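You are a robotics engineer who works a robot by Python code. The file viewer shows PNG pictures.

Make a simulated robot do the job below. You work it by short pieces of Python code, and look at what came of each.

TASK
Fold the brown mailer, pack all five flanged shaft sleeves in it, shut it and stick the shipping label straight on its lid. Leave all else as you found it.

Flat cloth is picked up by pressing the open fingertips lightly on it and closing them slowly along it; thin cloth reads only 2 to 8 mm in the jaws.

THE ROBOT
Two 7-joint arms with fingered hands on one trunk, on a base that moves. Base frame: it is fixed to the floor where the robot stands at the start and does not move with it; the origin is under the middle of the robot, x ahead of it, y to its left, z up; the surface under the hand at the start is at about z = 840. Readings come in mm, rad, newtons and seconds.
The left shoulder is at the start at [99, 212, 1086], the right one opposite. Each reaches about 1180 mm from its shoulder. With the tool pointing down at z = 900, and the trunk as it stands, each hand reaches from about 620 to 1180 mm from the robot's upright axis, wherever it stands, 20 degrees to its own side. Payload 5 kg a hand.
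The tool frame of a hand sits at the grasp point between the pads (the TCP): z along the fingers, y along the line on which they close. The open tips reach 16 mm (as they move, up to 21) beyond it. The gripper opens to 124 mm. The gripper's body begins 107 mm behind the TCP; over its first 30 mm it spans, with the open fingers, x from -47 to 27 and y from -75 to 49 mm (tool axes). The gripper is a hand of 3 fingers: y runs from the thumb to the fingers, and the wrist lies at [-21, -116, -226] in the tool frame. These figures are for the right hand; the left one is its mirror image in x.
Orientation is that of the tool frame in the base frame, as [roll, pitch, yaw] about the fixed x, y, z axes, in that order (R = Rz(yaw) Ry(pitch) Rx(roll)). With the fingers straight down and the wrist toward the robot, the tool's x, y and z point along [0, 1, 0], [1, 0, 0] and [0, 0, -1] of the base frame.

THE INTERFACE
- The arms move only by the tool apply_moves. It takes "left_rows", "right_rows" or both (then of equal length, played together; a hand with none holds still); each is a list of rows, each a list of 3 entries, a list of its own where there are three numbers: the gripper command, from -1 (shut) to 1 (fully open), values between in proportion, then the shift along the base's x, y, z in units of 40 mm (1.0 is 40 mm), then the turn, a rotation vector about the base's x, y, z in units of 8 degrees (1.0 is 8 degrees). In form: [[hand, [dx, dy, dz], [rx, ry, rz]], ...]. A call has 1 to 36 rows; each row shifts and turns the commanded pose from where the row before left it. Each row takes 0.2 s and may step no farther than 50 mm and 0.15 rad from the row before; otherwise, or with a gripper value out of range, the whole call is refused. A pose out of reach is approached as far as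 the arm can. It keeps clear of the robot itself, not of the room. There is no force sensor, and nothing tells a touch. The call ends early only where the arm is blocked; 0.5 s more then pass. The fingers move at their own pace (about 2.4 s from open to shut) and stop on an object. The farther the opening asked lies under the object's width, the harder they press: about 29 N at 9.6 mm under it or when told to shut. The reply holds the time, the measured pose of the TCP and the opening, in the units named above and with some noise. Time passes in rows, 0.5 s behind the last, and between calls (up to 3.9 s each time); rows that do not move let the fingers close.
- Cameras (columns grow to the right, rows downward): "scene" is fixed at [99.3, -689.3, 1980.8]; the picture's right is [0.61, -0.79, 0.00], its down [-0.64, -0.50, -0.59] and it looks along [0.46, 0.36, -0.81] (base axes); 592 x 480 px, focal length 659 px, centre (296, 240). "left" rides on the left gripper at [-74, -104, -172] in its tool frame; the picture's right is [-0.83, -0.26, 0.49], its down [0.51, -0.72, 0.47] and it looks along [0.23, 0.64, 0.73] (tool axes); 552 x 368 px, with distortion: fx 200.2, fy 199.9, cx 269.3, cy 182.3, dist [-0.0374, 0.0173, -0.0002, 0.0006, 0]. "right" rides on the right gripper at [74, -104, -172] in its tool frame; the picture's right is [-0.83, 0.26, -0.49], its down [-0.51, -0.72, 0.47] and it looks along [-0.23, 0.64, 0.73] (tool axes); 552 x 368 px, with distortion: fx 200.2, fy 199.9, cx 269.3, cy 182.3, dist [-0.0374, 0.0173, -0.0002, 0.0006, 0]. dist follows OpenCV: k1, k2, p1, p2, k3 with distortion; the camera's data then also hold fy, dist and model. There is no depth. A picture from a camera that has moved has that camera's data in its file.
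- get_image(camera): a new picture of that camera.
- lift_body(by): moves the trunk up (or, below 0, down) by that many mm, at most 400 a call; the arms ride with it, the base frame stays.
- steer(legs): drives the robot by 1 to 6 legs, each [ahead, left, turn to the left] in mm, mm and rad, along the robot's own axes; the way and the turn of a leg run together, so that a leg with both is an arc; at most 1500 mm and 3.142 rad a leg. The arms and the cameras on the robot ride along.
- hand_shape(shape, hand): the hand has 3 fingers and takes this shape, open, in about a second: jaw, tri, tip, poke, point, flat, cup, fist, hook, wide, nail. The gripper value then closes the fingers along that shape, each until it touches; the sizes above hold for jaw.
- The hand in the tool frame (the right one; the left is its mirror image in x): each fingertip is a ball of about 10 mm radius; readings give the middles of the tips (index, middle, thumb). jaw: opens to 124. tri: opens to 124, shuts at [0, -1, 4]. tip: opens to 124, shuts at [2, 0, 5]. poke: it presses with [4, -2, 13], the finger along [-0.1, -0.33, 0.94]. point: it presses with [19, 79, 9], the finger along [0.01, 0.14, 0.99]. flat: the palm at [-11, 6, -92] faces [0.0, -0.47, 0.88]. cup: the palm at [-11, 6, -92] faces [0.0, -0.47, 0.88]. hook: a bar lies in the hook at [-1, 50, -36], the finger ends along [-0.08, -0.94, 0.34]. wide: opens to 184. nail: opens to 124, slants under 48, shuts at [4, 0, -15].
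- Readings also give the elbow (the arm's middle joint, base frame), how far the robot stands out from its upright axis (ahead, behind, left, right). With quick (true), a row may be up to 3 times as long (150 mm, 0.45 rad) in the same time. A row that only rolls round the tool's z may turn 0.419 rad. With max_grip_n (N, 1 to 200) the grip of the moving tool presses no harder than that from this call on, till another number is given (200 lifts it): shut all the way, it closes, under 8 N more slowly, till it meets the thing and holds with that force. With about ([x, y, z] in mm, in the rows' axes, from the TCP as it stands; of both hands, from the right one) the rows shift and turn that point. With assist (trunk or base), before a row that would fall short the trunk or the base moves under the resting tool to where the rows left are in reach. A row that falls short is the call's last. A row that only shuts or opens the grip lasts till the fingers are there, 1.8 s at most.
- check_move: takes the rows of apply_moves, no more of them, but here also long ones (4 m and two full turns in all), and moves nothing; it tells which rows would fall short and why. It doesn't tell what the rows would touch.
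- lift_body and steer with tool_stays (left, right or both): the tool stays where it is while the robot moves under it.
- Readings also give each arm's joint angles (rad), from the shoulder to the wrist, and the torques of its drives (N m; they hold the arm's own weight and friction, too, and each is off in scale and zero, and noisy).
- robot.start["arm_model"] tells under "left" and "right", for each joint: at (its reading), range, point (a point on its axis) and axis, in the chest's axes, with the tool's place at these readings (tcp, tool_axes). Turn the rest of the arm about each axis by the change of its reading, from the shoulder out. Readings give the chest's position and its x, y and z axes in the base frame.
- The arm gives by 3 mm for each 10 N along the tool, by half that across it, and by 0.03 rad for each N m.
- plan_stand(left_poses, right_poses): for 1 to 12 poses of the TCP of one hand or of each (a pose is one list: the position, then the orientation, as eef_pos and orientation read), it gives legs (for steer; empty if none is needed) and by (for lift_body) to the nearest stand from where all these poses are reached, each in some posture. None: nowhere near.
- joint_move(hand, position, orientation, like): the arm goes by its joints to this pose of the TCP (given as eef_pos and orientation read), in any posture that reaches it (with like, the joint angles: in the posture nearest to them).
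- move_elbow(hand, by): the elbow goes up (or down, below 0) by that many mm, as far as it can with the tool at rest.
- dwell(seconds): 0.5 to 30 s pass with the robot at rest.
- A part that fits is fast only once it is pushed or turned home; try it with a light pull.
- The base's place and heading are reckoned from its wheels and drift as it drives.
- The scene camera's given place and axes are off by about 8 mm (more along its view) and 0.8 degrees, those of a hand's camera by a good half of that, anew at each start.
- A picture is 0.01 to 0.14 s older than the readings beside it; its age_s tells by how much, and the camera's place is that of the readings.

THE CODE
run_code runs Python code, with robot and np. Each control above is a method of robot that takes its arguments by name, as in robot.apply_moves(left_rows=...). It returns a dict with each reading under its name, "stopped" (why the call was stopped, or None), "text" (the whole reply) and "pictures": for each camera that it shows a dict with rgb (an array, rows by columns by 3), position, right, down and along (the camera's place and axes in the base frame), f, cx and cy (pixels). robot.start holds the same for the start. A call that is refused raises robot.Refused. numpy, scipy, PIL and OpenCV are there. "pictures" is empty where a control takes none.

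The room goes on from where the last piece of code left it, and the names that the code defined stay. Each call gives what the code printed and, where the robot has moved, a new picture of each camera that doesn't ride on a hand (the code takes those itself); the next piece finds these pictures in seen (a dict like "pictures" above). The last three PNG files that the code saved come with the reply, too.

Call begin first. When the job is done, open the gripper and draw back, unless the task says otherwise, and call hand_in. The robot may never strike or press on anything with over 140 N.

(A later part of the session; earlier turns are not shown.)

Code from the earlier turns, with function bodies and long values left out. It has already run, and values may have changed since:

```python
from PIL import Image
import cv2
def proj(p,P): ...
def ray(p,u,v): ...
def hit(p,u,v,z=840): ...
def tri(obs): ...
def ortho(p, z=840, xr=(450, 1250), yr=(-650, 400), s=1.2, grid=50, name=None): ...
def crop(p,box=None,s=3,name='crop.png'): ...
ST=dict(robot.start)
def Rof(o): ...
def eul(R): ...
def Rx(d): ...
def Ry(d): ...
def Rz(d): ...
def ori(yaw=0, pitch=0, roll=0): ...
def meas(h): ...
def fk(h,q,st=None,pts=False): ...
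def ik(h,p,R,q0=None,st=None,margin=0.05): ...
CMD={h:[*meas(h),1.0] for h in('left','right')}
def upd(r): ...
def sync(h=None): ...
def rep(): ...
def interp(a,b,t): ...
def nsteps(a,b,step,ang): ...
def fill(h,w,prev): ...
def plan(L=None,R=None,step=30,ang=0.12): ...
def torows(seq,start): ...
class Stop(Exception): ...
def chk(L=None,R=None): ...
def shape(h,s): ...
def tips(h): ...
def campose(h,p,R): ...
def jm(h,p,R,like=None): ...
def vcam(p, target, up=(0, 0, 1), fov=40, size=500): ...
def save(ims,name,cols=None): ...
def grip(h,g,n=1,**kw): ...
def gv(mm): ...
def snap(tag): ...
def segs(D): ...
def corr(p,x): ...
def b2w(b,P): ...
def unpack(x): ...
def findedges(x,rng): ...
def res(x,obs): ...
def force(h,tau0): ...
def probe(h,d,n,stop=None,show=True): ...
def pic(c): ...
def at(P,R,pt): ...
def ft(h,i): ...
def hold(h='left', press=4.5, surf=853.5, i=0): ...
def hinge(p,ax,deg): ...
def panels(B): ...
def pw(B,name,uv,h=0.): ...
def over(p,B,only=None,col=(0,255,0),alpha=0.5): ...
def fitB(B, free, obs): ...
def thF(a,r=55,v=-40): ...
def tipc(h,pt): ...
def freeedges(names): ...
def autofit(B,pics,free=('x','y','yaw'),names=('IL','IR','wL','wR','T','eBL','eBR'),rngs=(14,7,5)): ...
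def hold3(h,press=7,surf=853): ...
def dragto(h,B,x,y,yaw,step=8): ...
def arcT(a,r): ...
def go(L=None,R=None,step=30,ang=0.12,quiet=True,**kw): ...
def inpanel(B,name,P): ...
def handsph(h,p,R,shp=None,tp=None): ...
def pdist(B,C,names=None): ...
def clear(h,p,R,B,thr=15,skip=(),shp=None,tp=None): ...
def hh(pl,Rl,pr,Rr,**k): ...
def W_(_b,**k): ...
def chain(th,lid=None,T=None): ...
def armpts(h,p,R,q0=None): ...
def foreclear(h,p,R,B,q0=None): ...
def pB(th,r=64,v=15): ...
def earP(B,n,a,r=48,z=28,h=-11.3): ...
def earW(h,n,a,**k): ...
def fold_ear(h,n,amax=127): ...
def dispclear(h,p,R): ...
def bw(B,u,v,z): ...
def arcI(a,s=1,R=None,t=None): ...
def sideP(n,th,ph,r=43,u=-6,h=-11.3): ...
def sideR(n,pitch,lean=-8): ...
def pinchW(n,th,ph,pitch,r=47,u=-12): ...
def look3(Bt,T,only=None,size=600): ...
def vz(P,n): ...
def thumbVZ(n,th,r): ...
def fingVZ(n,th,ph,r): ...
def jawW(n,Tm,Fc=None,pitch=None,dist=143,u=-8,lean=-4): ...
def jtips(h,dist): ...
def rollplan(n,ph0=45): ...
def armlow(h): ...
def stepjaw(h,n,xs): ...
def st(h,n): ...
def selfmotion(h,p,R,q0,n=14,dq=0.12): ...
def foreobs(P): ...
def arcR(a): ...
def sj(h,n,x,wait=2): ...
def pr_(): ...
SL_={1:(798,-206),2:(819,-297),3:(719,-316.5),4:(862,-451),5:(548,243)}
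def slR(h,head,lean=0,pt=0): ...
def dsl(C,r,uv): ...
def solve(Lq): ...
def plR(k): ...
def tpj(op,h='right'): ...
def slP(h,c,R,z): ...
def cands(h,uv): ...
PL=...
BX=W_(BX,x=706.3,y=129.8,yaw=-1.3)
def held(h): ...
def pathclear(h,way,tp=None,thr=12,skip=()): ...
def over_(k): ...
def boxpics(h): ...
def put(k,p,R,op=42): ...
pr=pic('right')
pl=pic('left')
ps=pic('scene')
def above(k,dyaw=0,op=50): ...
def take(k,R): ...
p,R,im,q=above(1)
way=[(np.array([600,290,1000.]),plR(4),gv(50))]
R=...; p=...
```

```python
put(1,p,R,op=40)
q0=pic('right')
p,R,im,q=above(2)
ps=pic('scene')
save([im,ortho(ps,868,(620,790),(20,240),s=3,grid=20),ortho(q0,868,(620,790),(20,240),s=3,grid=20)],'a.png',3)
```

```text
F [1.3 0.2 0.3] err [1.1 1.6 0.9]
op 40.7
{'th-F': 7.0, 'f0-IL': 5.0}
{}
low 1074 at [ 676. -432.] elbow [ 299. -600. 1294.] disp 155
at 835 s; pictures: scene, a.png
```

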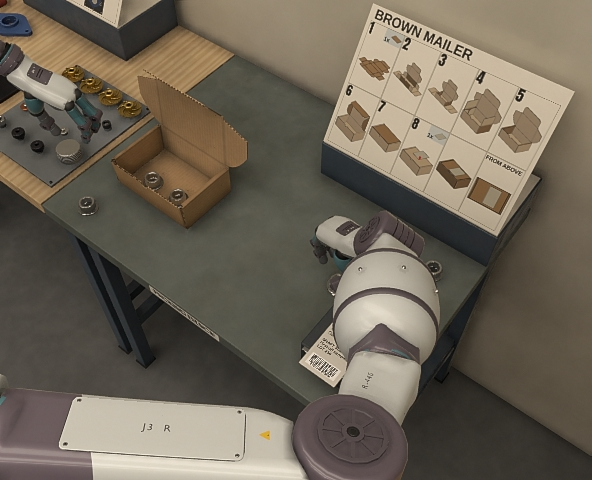

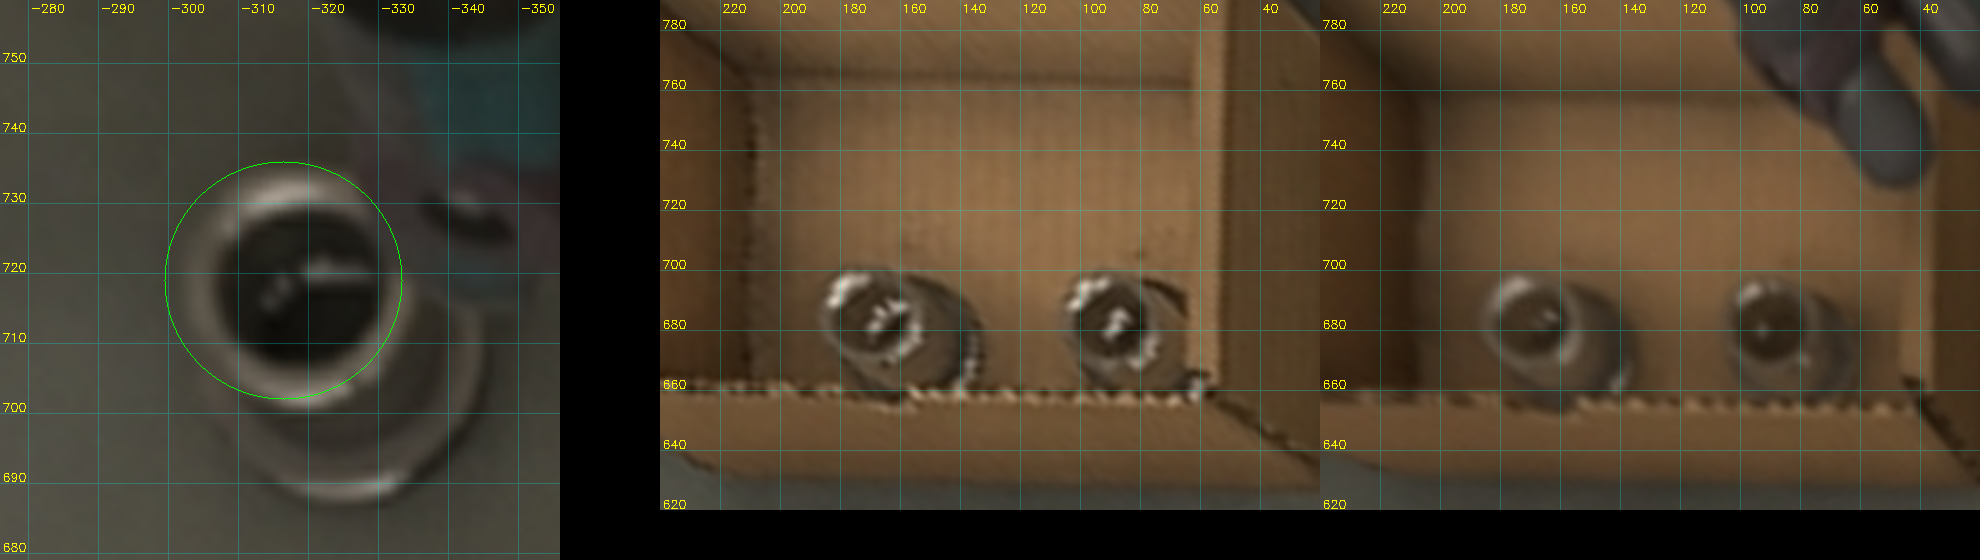

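```python
SL_[3]=(718.3,-317.8);PL[2]=('right',3,(25,-40),70,0,-5)
if take(2,R):
    p,R=over_(2)
    save(boxpics('right'),'a.png',2)
```

```text
err [-0.1  0.   0.5]
op 27.1 [[11.8, 19.7, 5.7], [-12.8, 22.3, 3.8], [0.3, -24.8, 2.9]]
op 25.7 [[13.2, 18.3, 5.2], [-11.6, 21.9, 4.4], [-0.7, -24.9, 3.0]] (array([-2.202, -0.58 ,  4.5  ]), np.float64(24.365850167405465))
held [-2.2 -0.6  4.5] 24.4
{'t0-bot': 6.0, 't1-bot': 9.0, 't2-bot': 8.0, 'th-IR': 11.0}
op 24.6
at 846 s; pictures: scene, a.png
```

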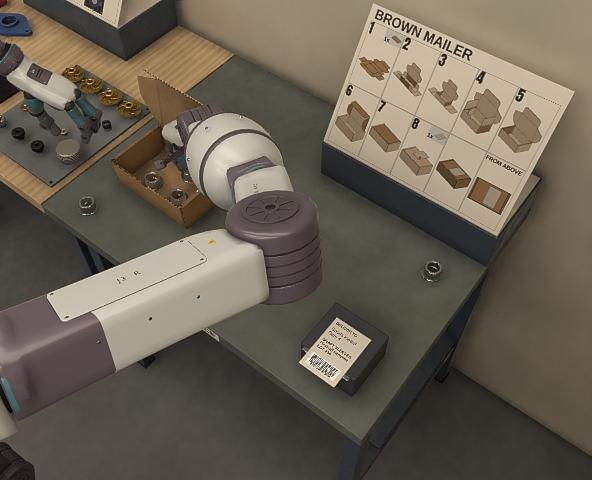

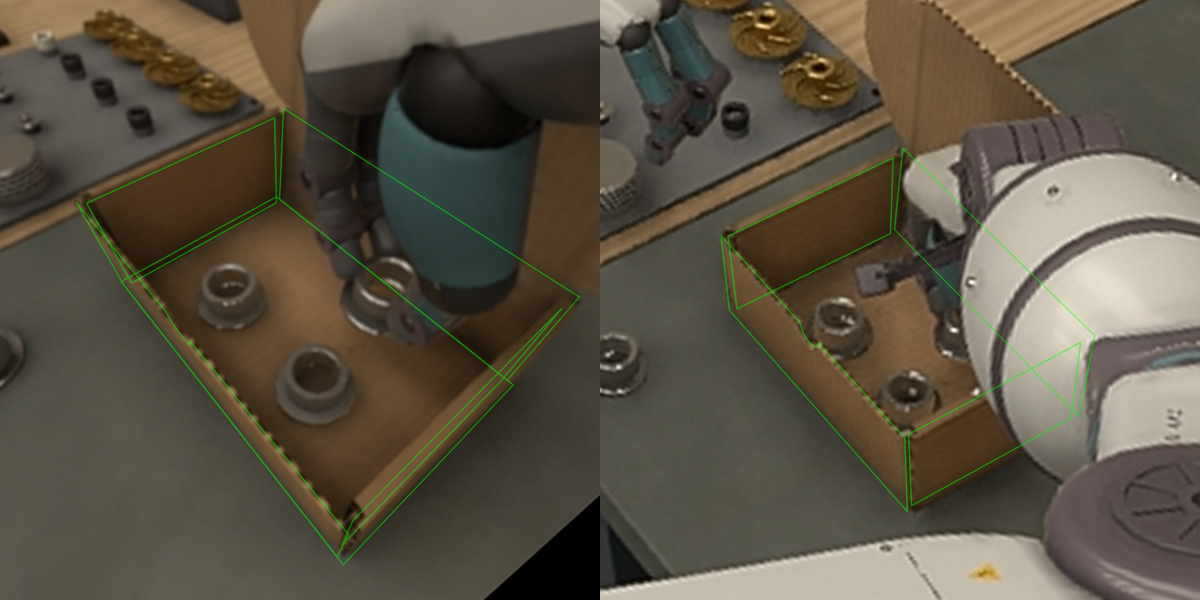

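```python
put(2,p,R,op=40)
q0=pic('right')
R4=Rz(55)@plR(3);p4=slP('right',SL_[4],R4,840.7+18);C,r,tag=handsph('right',p4,R4,'jaw',tpj(50));print('max x',(C[:,0]+r).max(),dispclear('right',p4,R4))
p,R,im,q=above(3,dyaw=55)
ps=pic('scene')
save([im,ortho(ps,868,(620,790),(20,240),s=3,grid=20),q['rgb']],'a.png',3)
```

```text
F [-1.8 -1.2  3.4] err [2.3 0.6 1.1]
op 40.3
{}
max x 909.8150644285746 (139, array([ 426., -442., 1225.]))
{}
low 1074 at [ 829. -565.] elbow [ 413. -471. 1251.] disp 187
at 857 s; pictures: scene, a.png
```

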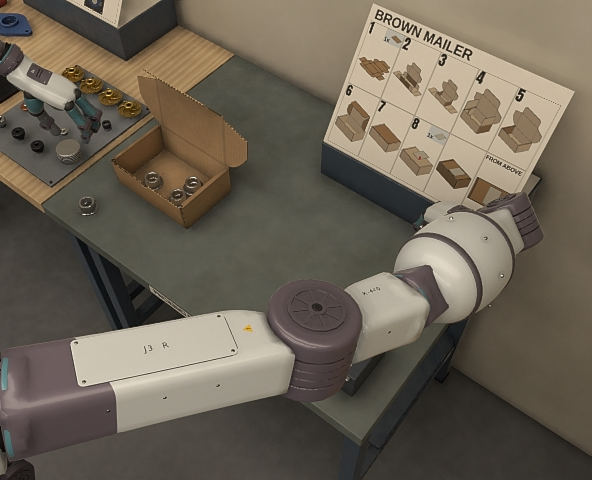

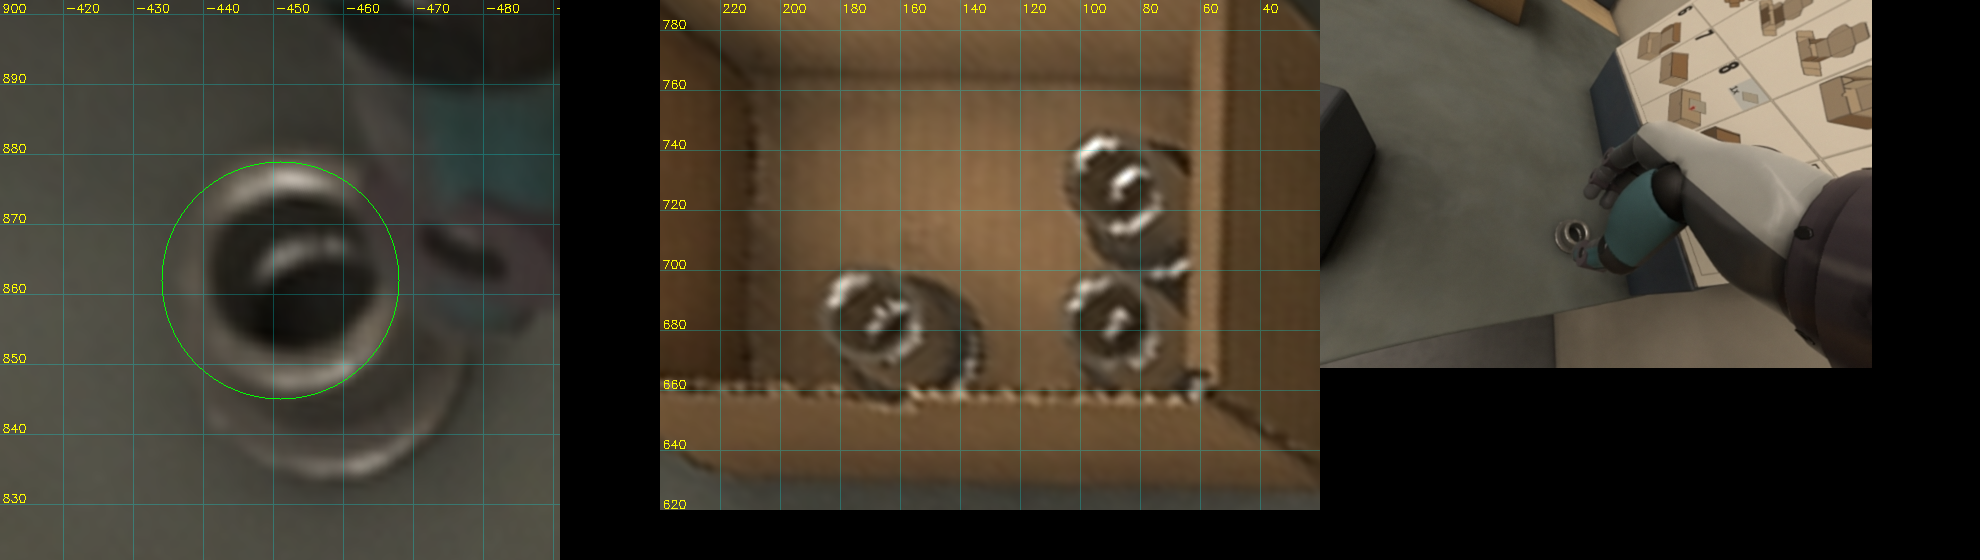

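```python
SL_[4]=(863,-452.3);PL[3]=('right',4,(1.5,1),12,0,0)
if take(3,R):
    cur=CMD['right'][0];go(R=[(cur+[-25,0,30],),(np.array([760,-330,985.]),)],step=30)
    Rt=plR(3);chk(R=[(bw(BX,-45,-150,145),Rt),(bw(BX,-35,0,145),Rt),(bw(BX,0,0,25),Rt)])
    print(hh(CMD['left'][0],CMD['left'][1],bw(BX,-35,0,145),Rt))
    p,R=over_(3);print(armlow('right'))
    save(boxpics('right'),'a.png',2)
```

```text
err [1.2 0.2 0.6]
op 23.5 [[11.9, 19.2, 5.5], [-12.4, 21.3, 4.6], [0.0, -24.6, 2.6]]
op 23.3 [[12.7, 19.3, 3.9], [-12.5, 20.3, 3.6], [-0.3, -23.5, 3.1]] (array([-0.686, -0.008,  4.5  ]), np.float64(23.494728901030285))
every row is in reach
right fingertips at the last pose, as now bent (base frame): [[723.0, 147.0, 864.0], [729.0, 122.0, 865.0], [683.0, 126.0, 866.0]]
palm/cam:71
held [-0.7 -0.   4.5] 23.5
{'t0-bot': 8.0, 't1-bot': 8.0, 't2-bot': 8.0}
op 23.5
low 1073 at [596.  89.] elbow [ 487. -314. 1280.] disp 292
at 869 s; pictures: scene, a.png
```

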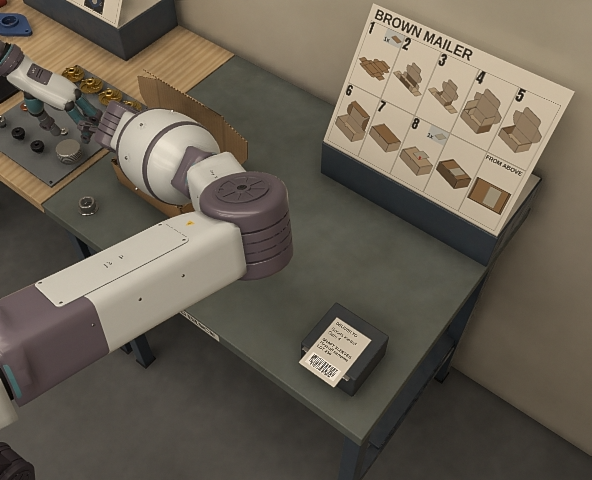

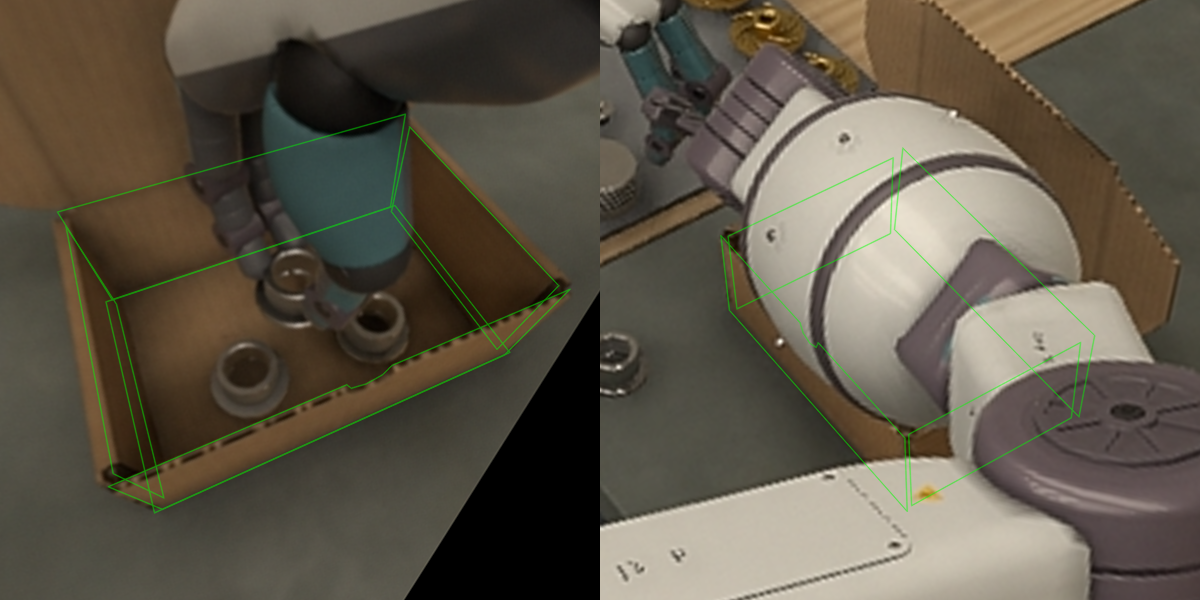

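```python
put(3,p,R,op=38)
go(R=[(np.array([640,-110,1000.]),ori(70,0))],step=30)
p,R,im,q=above(4)
ps=pic('scene');pr=pic('right')
save([im,ortho(pr,868,(620,790),(20,240),s=3,grid=20),ortho(ps,868,(620,790),(20,240),s=3,grid=20)],'a.png',3)
```

```text
F [0.9 0.9 0.5] err [0.5 1.2 1.3]
op 37.2
{}
{}
low 1072 at [492. 354.] elbow [ 190.  650. 1260.] disp 682
at 880 s; pictures: scene, a.png
```

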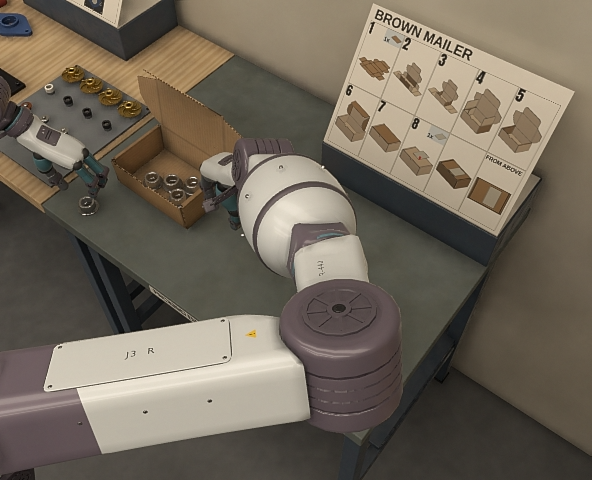

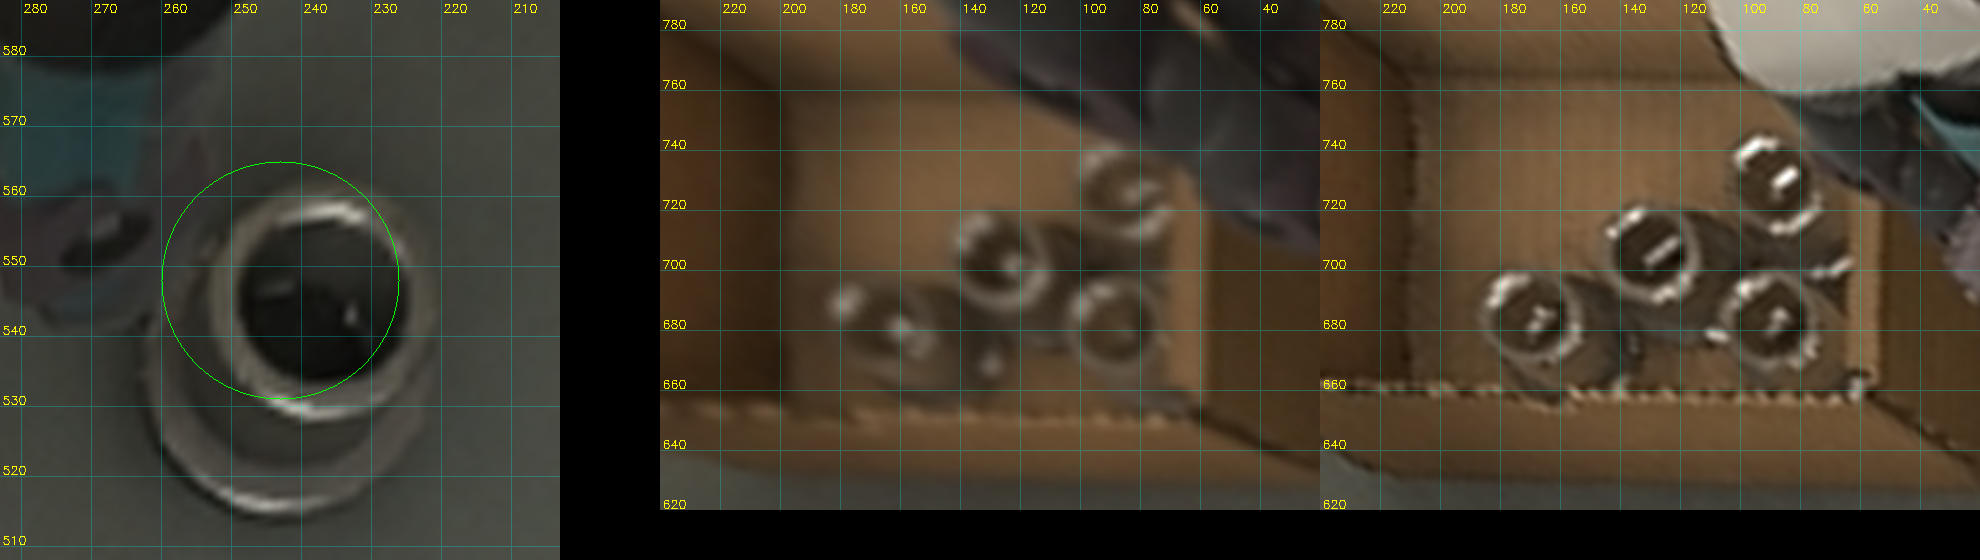

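```python
SL_[5]=(545,236.8);PL[4]=('left',5,(25,41),60,0,-5)
if take(4,R):
    print(hh(bw(BX,-35,41,145),plR(4),CMD['right'][0],CMD['right'][1]))
    p,R=over_(4);print(armlow('left'))
    save(boxpics('left'),'a.png',2)
```

```text
err [ 0.6 -1.3 -0.9]
op 26.6 [[-12.4, 20.9, 6.2], [12.0, 22.9, 3.4], [0.0, -24.3, 3.1]]
op 25.2 [[-12.6, 20.2, 4.3], [12.5, 21.9, 4.7], [0.2, -23.2, 2.9]] (array([1.327, 0.72 , 4.5  ]), np.float64(23.946458130321517))
f0/f0:166
held [1.3 0.7 4.5] 23.9
{'f1-lid': 8.0, 'f1-B': 7.0, 't0-bot': 7.0, 't1-bot': 9.0, 't2-bot': 7.0}
op 25.2
low 1069 at [674. 281.] elbow [ 335.  551. 1218.] disp 612
at 889 s; pictures: scene, a.png
```

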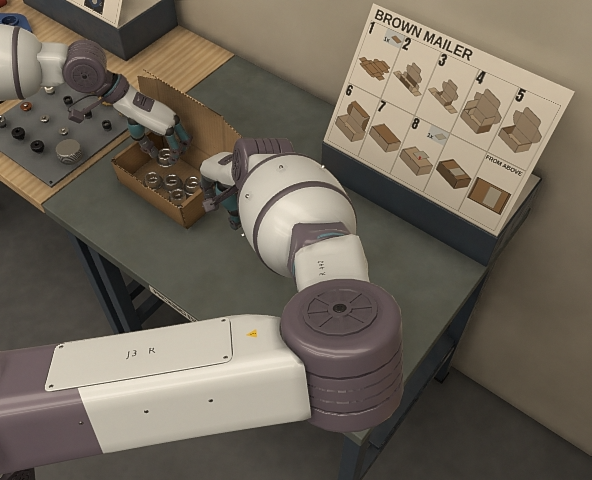

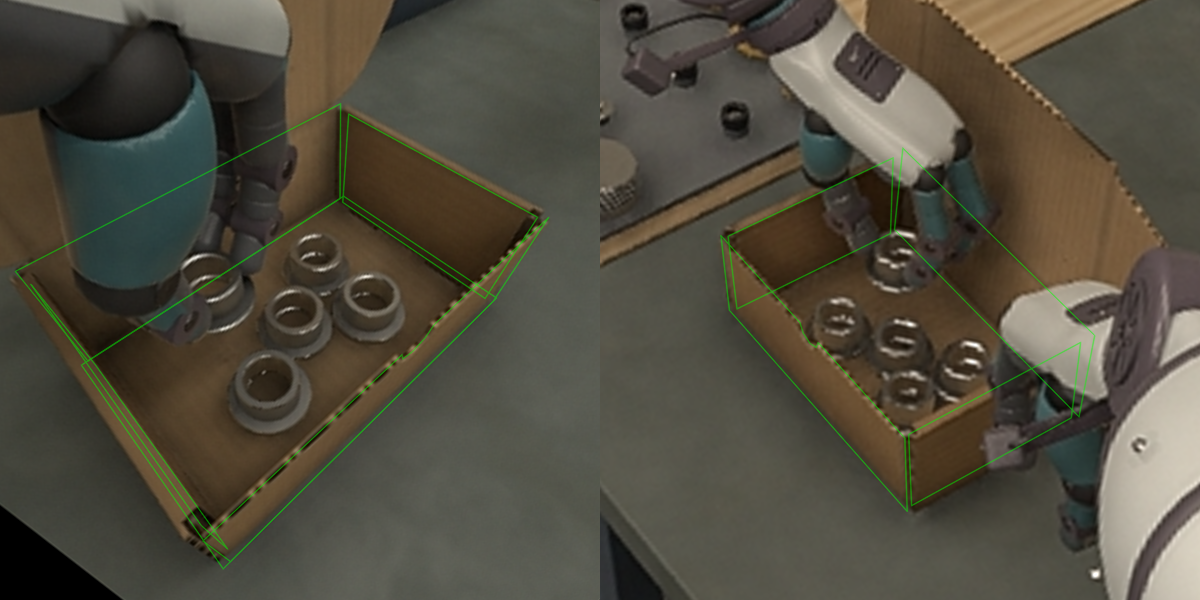

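```python
put(4,p,R,op=37)
pl=pic('left');ps=pic('scene')
save([vcam(pl,bw(BX,0,0,20),fov=50,size=600)['rgb'],over(vcam(ps,bw(BX,0,0,90),fov=18,size=600),BX,['F','B','SL','SR','lid','T','wL','wR'])],'a.png',2)
im=Image.fromarray(ps['rgb'][85:235,325:530]).resize((1640,1200),Image.BICUBIC);im.save('b.png')
```

```text
F [ 0.3 -0.1  0.6] err [ 2.2 -1.2  0.9]
op 37.0
{'f1-B': 6.0, 'f1-lid': 6.0}
at 896 s; pictures: scene, a.png, b.png
```

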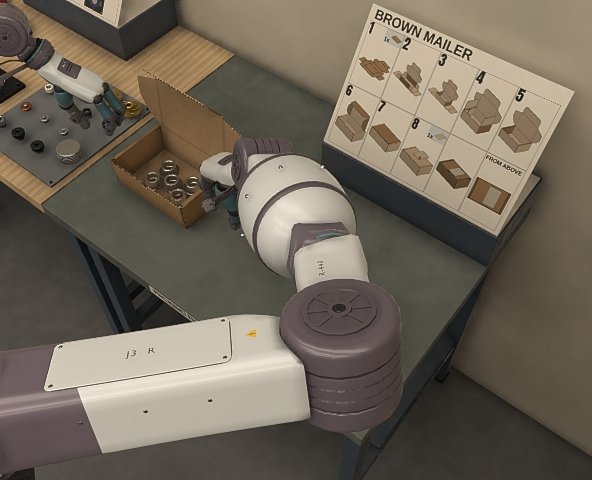

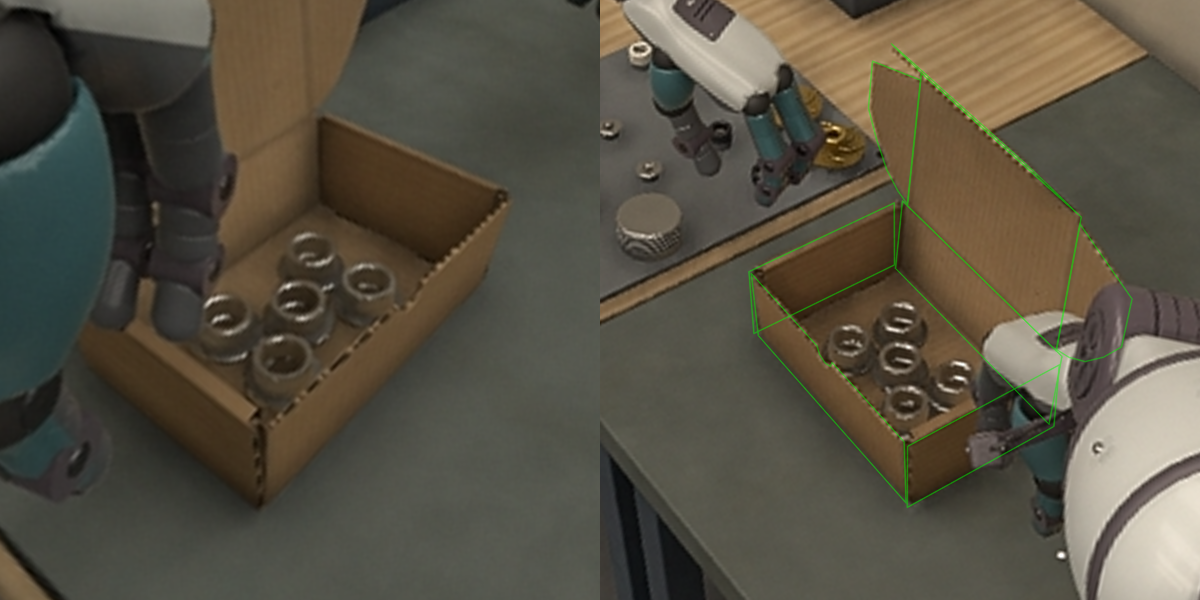

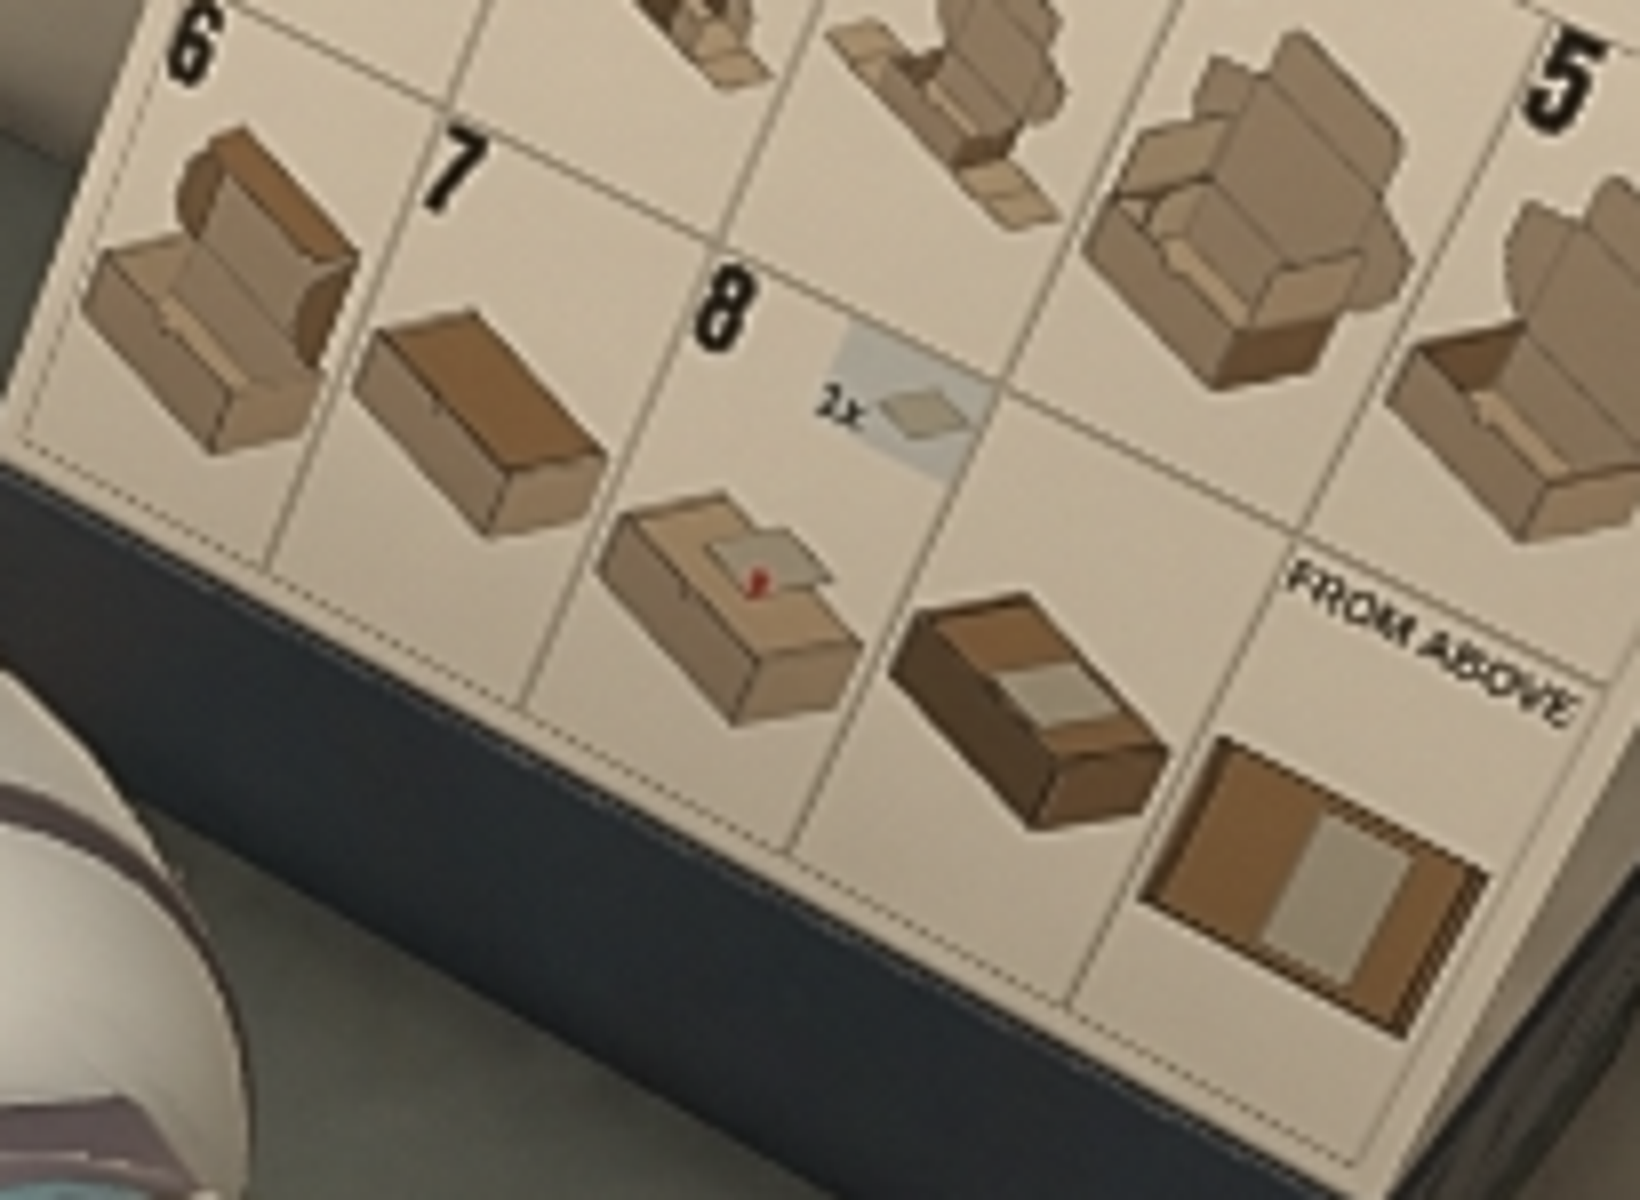

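```python
BX=W_(BX,lid=0,wL=0,wR=0,T=40,B=84.5)
go(L=[(np.array([660,330,1010.]),ori(-90,8))],step=30)
shape('left','point');shape('right','jaw');grip('right',-1,1)
print(ST['left_fingertips'],ST['right_fingertips'])
def wingW(n,om,a=0,s=70,w=50,pitch=12,lean=8,head=90,hh_=-11.3,B=None):
    m=1 if n=='L' else -1;h='left' if n=='L' else 'right';B=B or BX
    R=Rz(B['yaw'])@Ry(lean)@ori(-head*m,pitch)
    P=pw(W_(B,lid=a,**{'w'+n:om}),'w'+n,(142.6+s,m*(98.5+w)),hh_)
    return (at(P,R,IT[h]),R)
IT={'left':np.array(ST['left_fingertips'][0]),'right':np.array(ST['left_fingertips'][0])*[-1,1,1]}
for om,ln in((-12,10),(0,10),(25,8),(50,5),(75,0),(97,0)):
    p,R=wingW('L',om,lean=ln);print(om,p.round(0),clear('left',p,R,W_(BX,wL=max(om,0)),thr=14),foreclear('left',p,R,BX))
Rh=sideR('R',0,-6)
for a in(0,20): print(clear('right',bw(BX,-35,-109,88),Rh,W_(BX,lid=a),thr=25,skip=('t0','t1','t2')))
```

```text
left point 0.0 [[-19.0, 80.9, -1.1], [14.0, -10.0, -62.9], [-25.0, 40.0, -32.0]]
right jaw 122.4 [[8.2, 70.9, 4.6], [-16.3, 71.3, 5.5], [0.4, -71.4, 3.5]]
[[-19.8, 78.5, -0.5], [14.1, -9.6, -69.9], [-22.9, 37.1, -31.9]] [[8.5, 5.7, 5.2], [-16.6, 5.8, 4.7], [0.1, -11.0, 4.7]]
-12 [831. 349. 965.] ['f0-wL:12', 't0-wL:10'] e0.047 fore-wL:165 low 1102
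0 [821. 352. 966.] ['f0-wL:2', 't0-wL:-0'] e0.018 fore-wL:168 low 1100
25 [800. 353. 968.] ['f0-wL:4', 't0-wL:0'] e0.000 fore-wL:197 low 1102
50 [781. 344. 971.] ['f0-wL:5', 't0-wL:-0'] e0.000 fore-wL:200 low 1107
75 [768. 327. 974.] ['f0-wL:5', 't0-wL:0'] e0.000 fore-wL:188 low 1113
97 [762. 309. 975.] ['f0-wL:5', 't0-wL:0'] e0.000 fore-wL:174 low 1113
['f0-F:22', 'f0-eFR:16', 'f1-eFR:22', 'f0-SR:16', 'f1-SR:19', 'f0-IR:14', 'f1-IR:17']
['f0-F:22', 'palm-T:22', 'f0-eFR:16', 'f1-eFR:22', 'f0-SR:16', 'f1-SR:19', 'f0-IR:14', 'f1-IR:17']
at 905 s; pictures: scene
```

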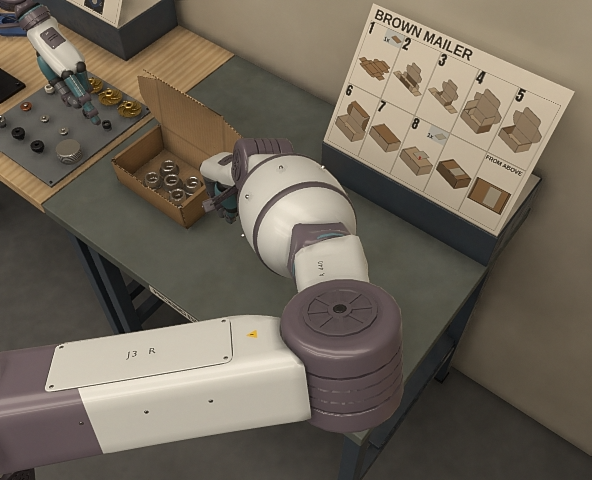

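```python
IT={'left':np.array([-19.4,79.5,-0.8]),'right':np.array([19.4,79.5,-0.8])}
kw=dict(pitch=16,head=82,lean=4)
for om in(-14,0,25,50,75,97):
    p,R=wingW('L',om,**kw);print(om,p.round(0),clear('left',p,R,W_(BX,wL=max(om,0)),thr=14),foreclear('left',p,R,BX))
wayL=[(wingW('L',0,w=110,hh_=60,**kw)),(wingW('L',0,w=100,hh_=-24,**kw)),wingW('L',0,hh_=-22,**kw)]
wayR=[(bw(BX,-35,-115,125),Rh),(bw(BX,-35,-110,100),Rh)]
print(pathclear('left',wayL,thr=20),pathclear('right',wayR,thr=20));chk(L=wayL)
go(R=wayR,step=25)
tr0=np.array(ST['right_joint torques'])
go(R=[(bw(BX,-35,-110,88),Rh),(bw(BX,-35,-110,76),Rh)],step=4)
print(force('right',tr0).round(1),[np.round(inpanel(BX,'bot',t),1).tolist() for t in tips('right')])
```

```text
-14 [823. 350. 961.] ['f0-wL:10', 't0-wL:11'] e0.001 fore-wL:203 low 1088
0 [812. 354. 962.] ['f0-wL:-1', 't0-wL:-1'] e0.000 fore-wL:212 low 1089
25 [790. 355. 964.] ['f0-wL:2', 't0-wL:-0'] e0.000 fore-wL:212 low 1091
50 [769. 346. 966.] ['f0-wL:5', 't0-wL:0'] e0.000 fore-wL:206 low 1093
75 [755. 329. 968.] ['f0-wL:7', 't0-wL:1'] e0.000 fore-wL:193 low 1094
97 [749. 311. 968.] ['f0-wL:7', 't0-wL:1'] e0.000 fore-wL:179 low 1095
{'f0-wL': 9.0, 't0-wL': 10.0} {'t0-eFR': 13.0, 't1-eFR': 19.0, 't2-eFR': 17.0, 't0-SR': 12.0, 't1-SR': 15.0, 't2-SR': 15.0, 't0-IR': 11.0, 't1-IR': 14.0, 't2-IR': 18.0}
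every row is in reach
left fingertips at the last pose, as now bent (base frame): [[815.0, 276.0, 984.0], [839.0, 382.0, 1026.0], [807.0, 324.0, 1004.0]]
[-0.2  0.1 22.9] [[-43.3, -104.3, 83.9], [-20.5, -106.8, 86.6], [-33.9, -113.9, 86.6]]
at 908 s; pictures: scene
```

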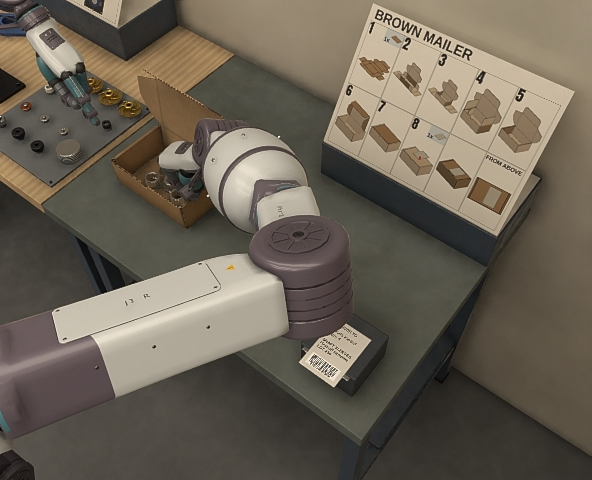

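```python
go(L=wayL,step=28)
print(armlow('left'),np.round(inpanel(BX,'wL',tips('left')[0]),1))
go(L=[wingW('L',om,**kw) for om in(0,12,24,36,48,60)],step=14)
pl=pic('left');ps=pic('scene');pr=pic('right')
T=bw(BX,60,110,150);Bt=W_(BX,wL=60)
save([over(vcam(pl,T,fov=60,size=600),Bt,['lid','wL','T']),over(vcam(ps,T,fov=14,size=600),Bt,['lid','wL','T']),over(vcam(pr,T,fov=60,size=600),Bt,['lid','wL','T'])],'a.png',3)
```

```text
low 1088 at [834. 528.] elbow [ 402.  474. 1226.] disp 825 [211.9 148.7 -22. ]
at 913 s; pictures: scene, a.png
```

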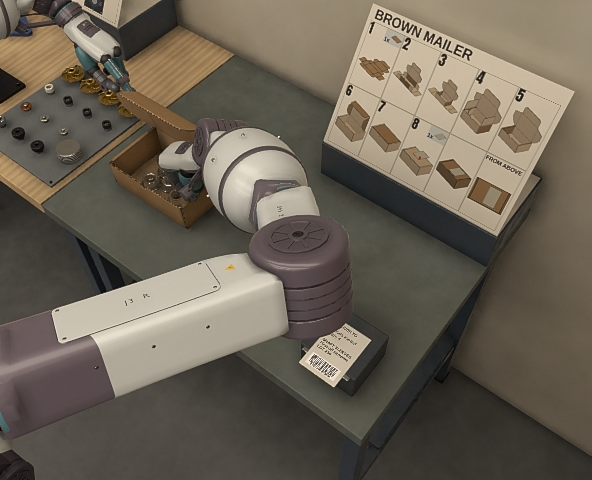

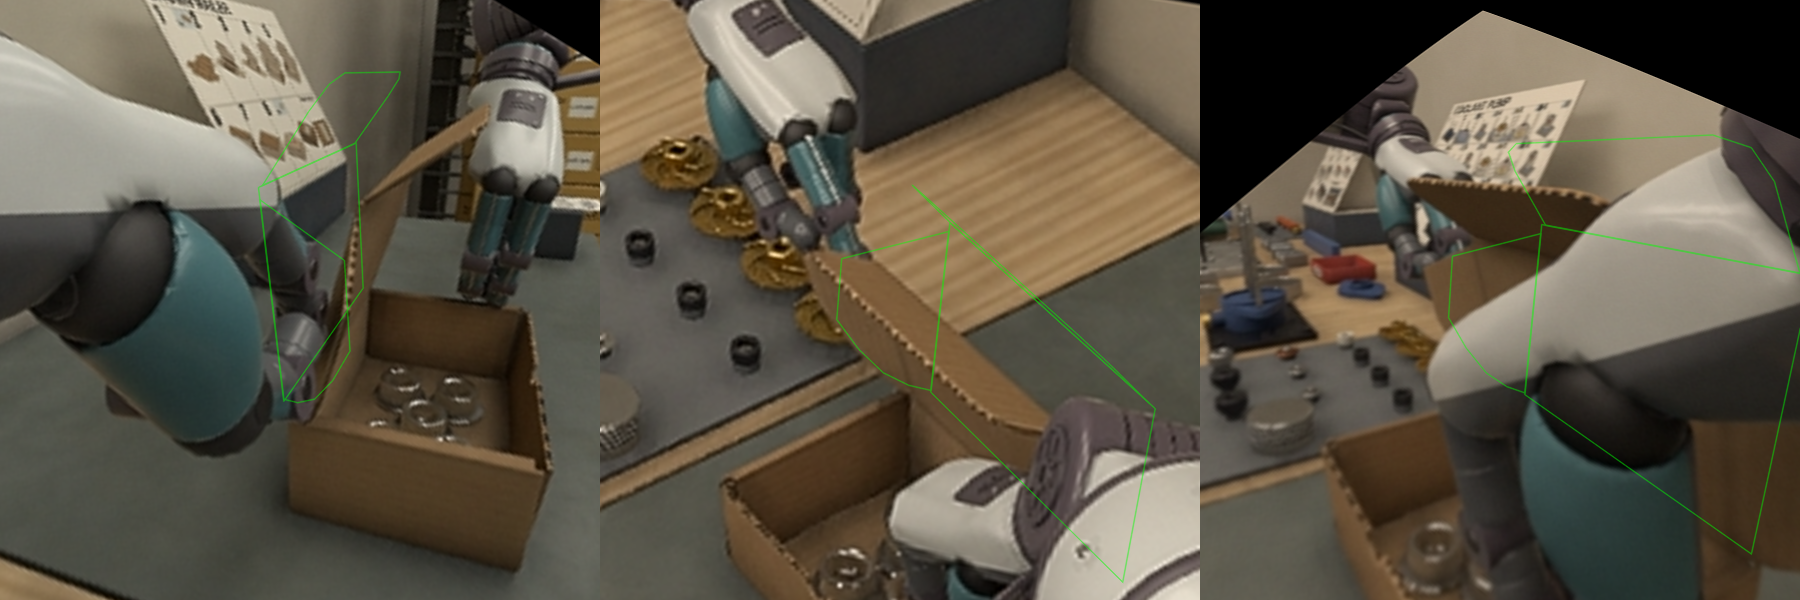

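```python
go(L=[wingW('L',om,**kw) for om in(36,12)]+[wingW('L',0,s=66,w=55,hh_=-16,**kw)],step=16)
WP=[(0,0),(6,5),(12,10),(25,18),(40,18),(55,14)]
def wq(n,om,a,**k): return wingW(n,om,a,s=66,w=55-5*np.radians(om),**{**kw,**k})
go(L=[wq('L',*x) for x in WP],step=14)
pl=pic('left');ps=pic('scene');pr=pic('right')
T=bw(BX,60,110,150);Bt=W_(BX,wL=55,lid=14)
save([over(vcam(pl,T,fov=60,size=600),Bt,['lid','wL','T']),over(vcam(ps,T,fov=14,size=600),Bt,['lid','wL','T']),over(vcam(pr,T,fov=60,size=600),Bt,['lid','wL','T'])],'a.png',3)
```

```text
at 917 s; pictures: scene, a.png
```

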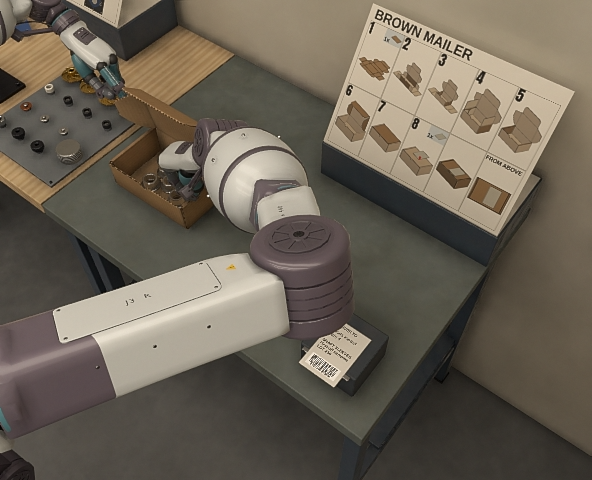

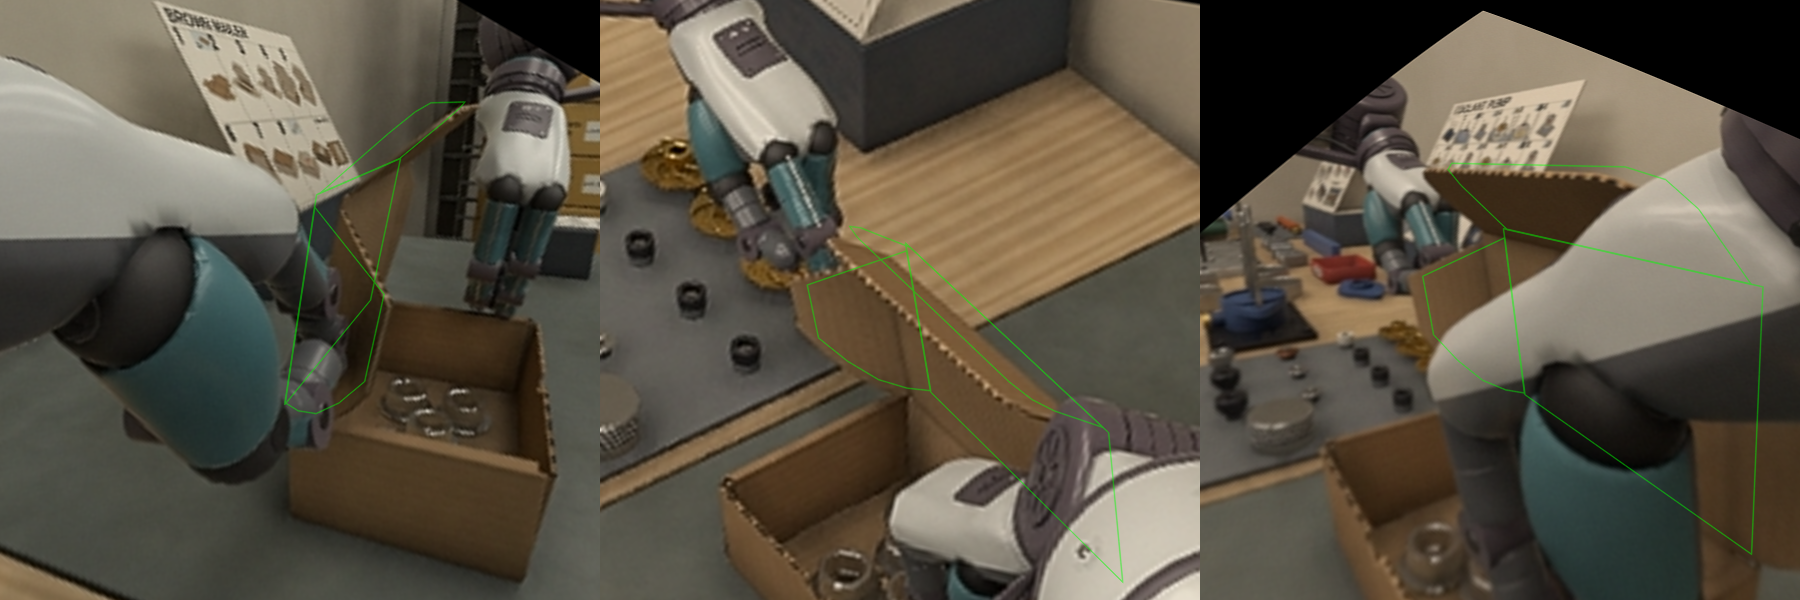

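```python
go(L=[wq('L',*x) for x in [(66,15),(78,13),(88,11),(97,9)]],step=12)
pl=pic('left');ps=pic('scene');pr=pic('right')
T=bw(BX,50,100,150);Bt=W_(BX,wL=97,lid=9)
save([over(vcam(pl,T,fov=60,size=600),Bt,['lid','wL','T']),over(vcam(ps,T,fov=14,size=600),Bt,['lid','wL','T']),over(vcam(pr,T,fov=60,size=600),Bt,['lid','wL','T'])],'a.png',3)
```

```text
at 919 s; pictures: scene, a.png
```

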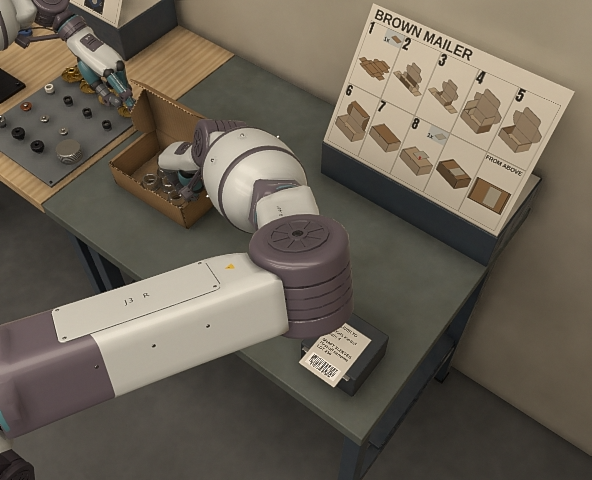

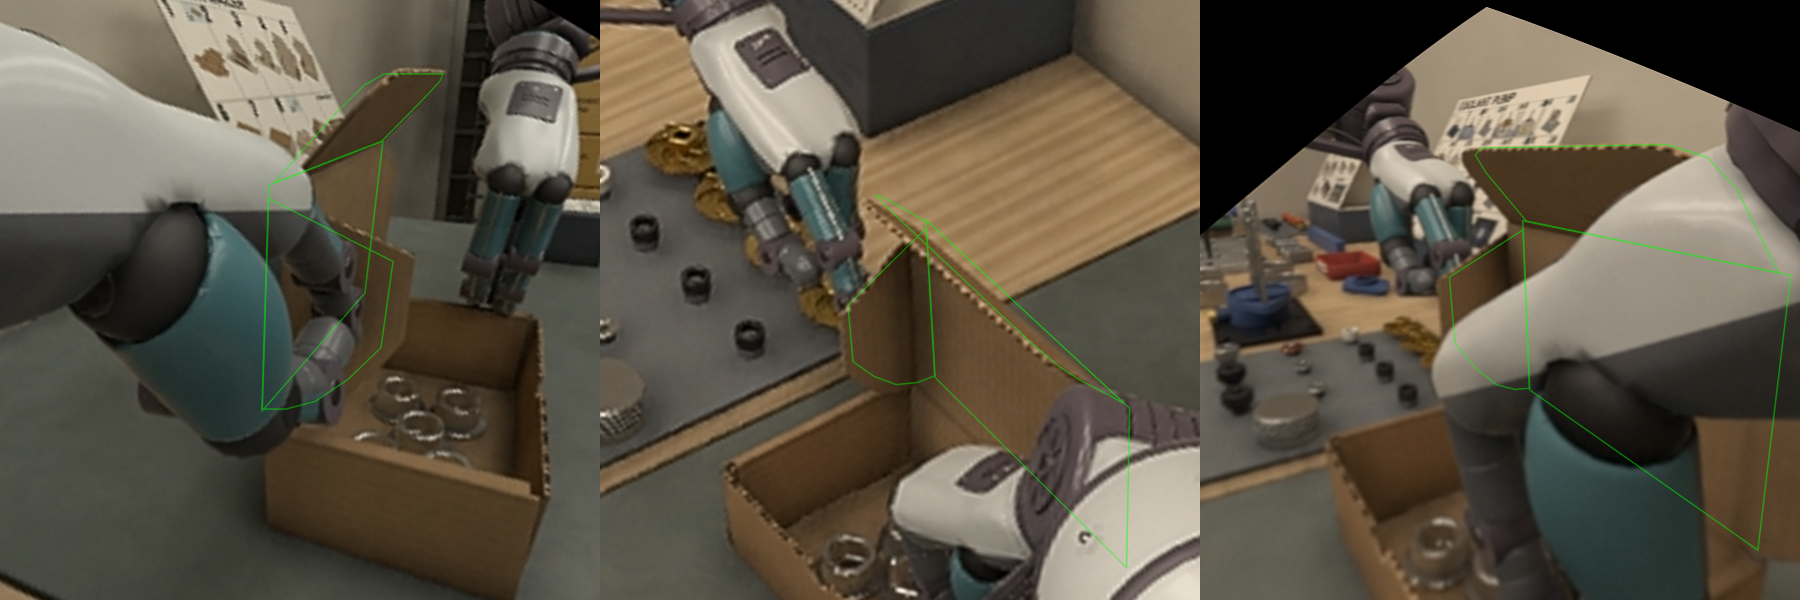

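```python
go(L=[wq('L',*x) for x in [(75,8),(55,7),(35,6)]]+[wingW('L',35,6,s=75,w=85,hh_=-35,**kw)],step=16)
go(R=[(bw(BX,-35,-110,100),Rh)],step=6)
go(R=[(bw(BX,-60,-210,150),Rh)],L=[(np.array([680,360,1010.]),ori(-90,8))],step=28)
pl=pic('left');ps=pic('scene');pr=pic('right')
save([ortho(ps,916,(590,810),(0,270),s=2.4,grid=20),ortho(pl,916,(590,810),(0,270),s=2.4,grid=20),ortho(pr,916,(590,810),(0,270),s=2.4,grid=20)],'b.png',3)
```

```text
at 927 s; pictures: scene, b.png
```

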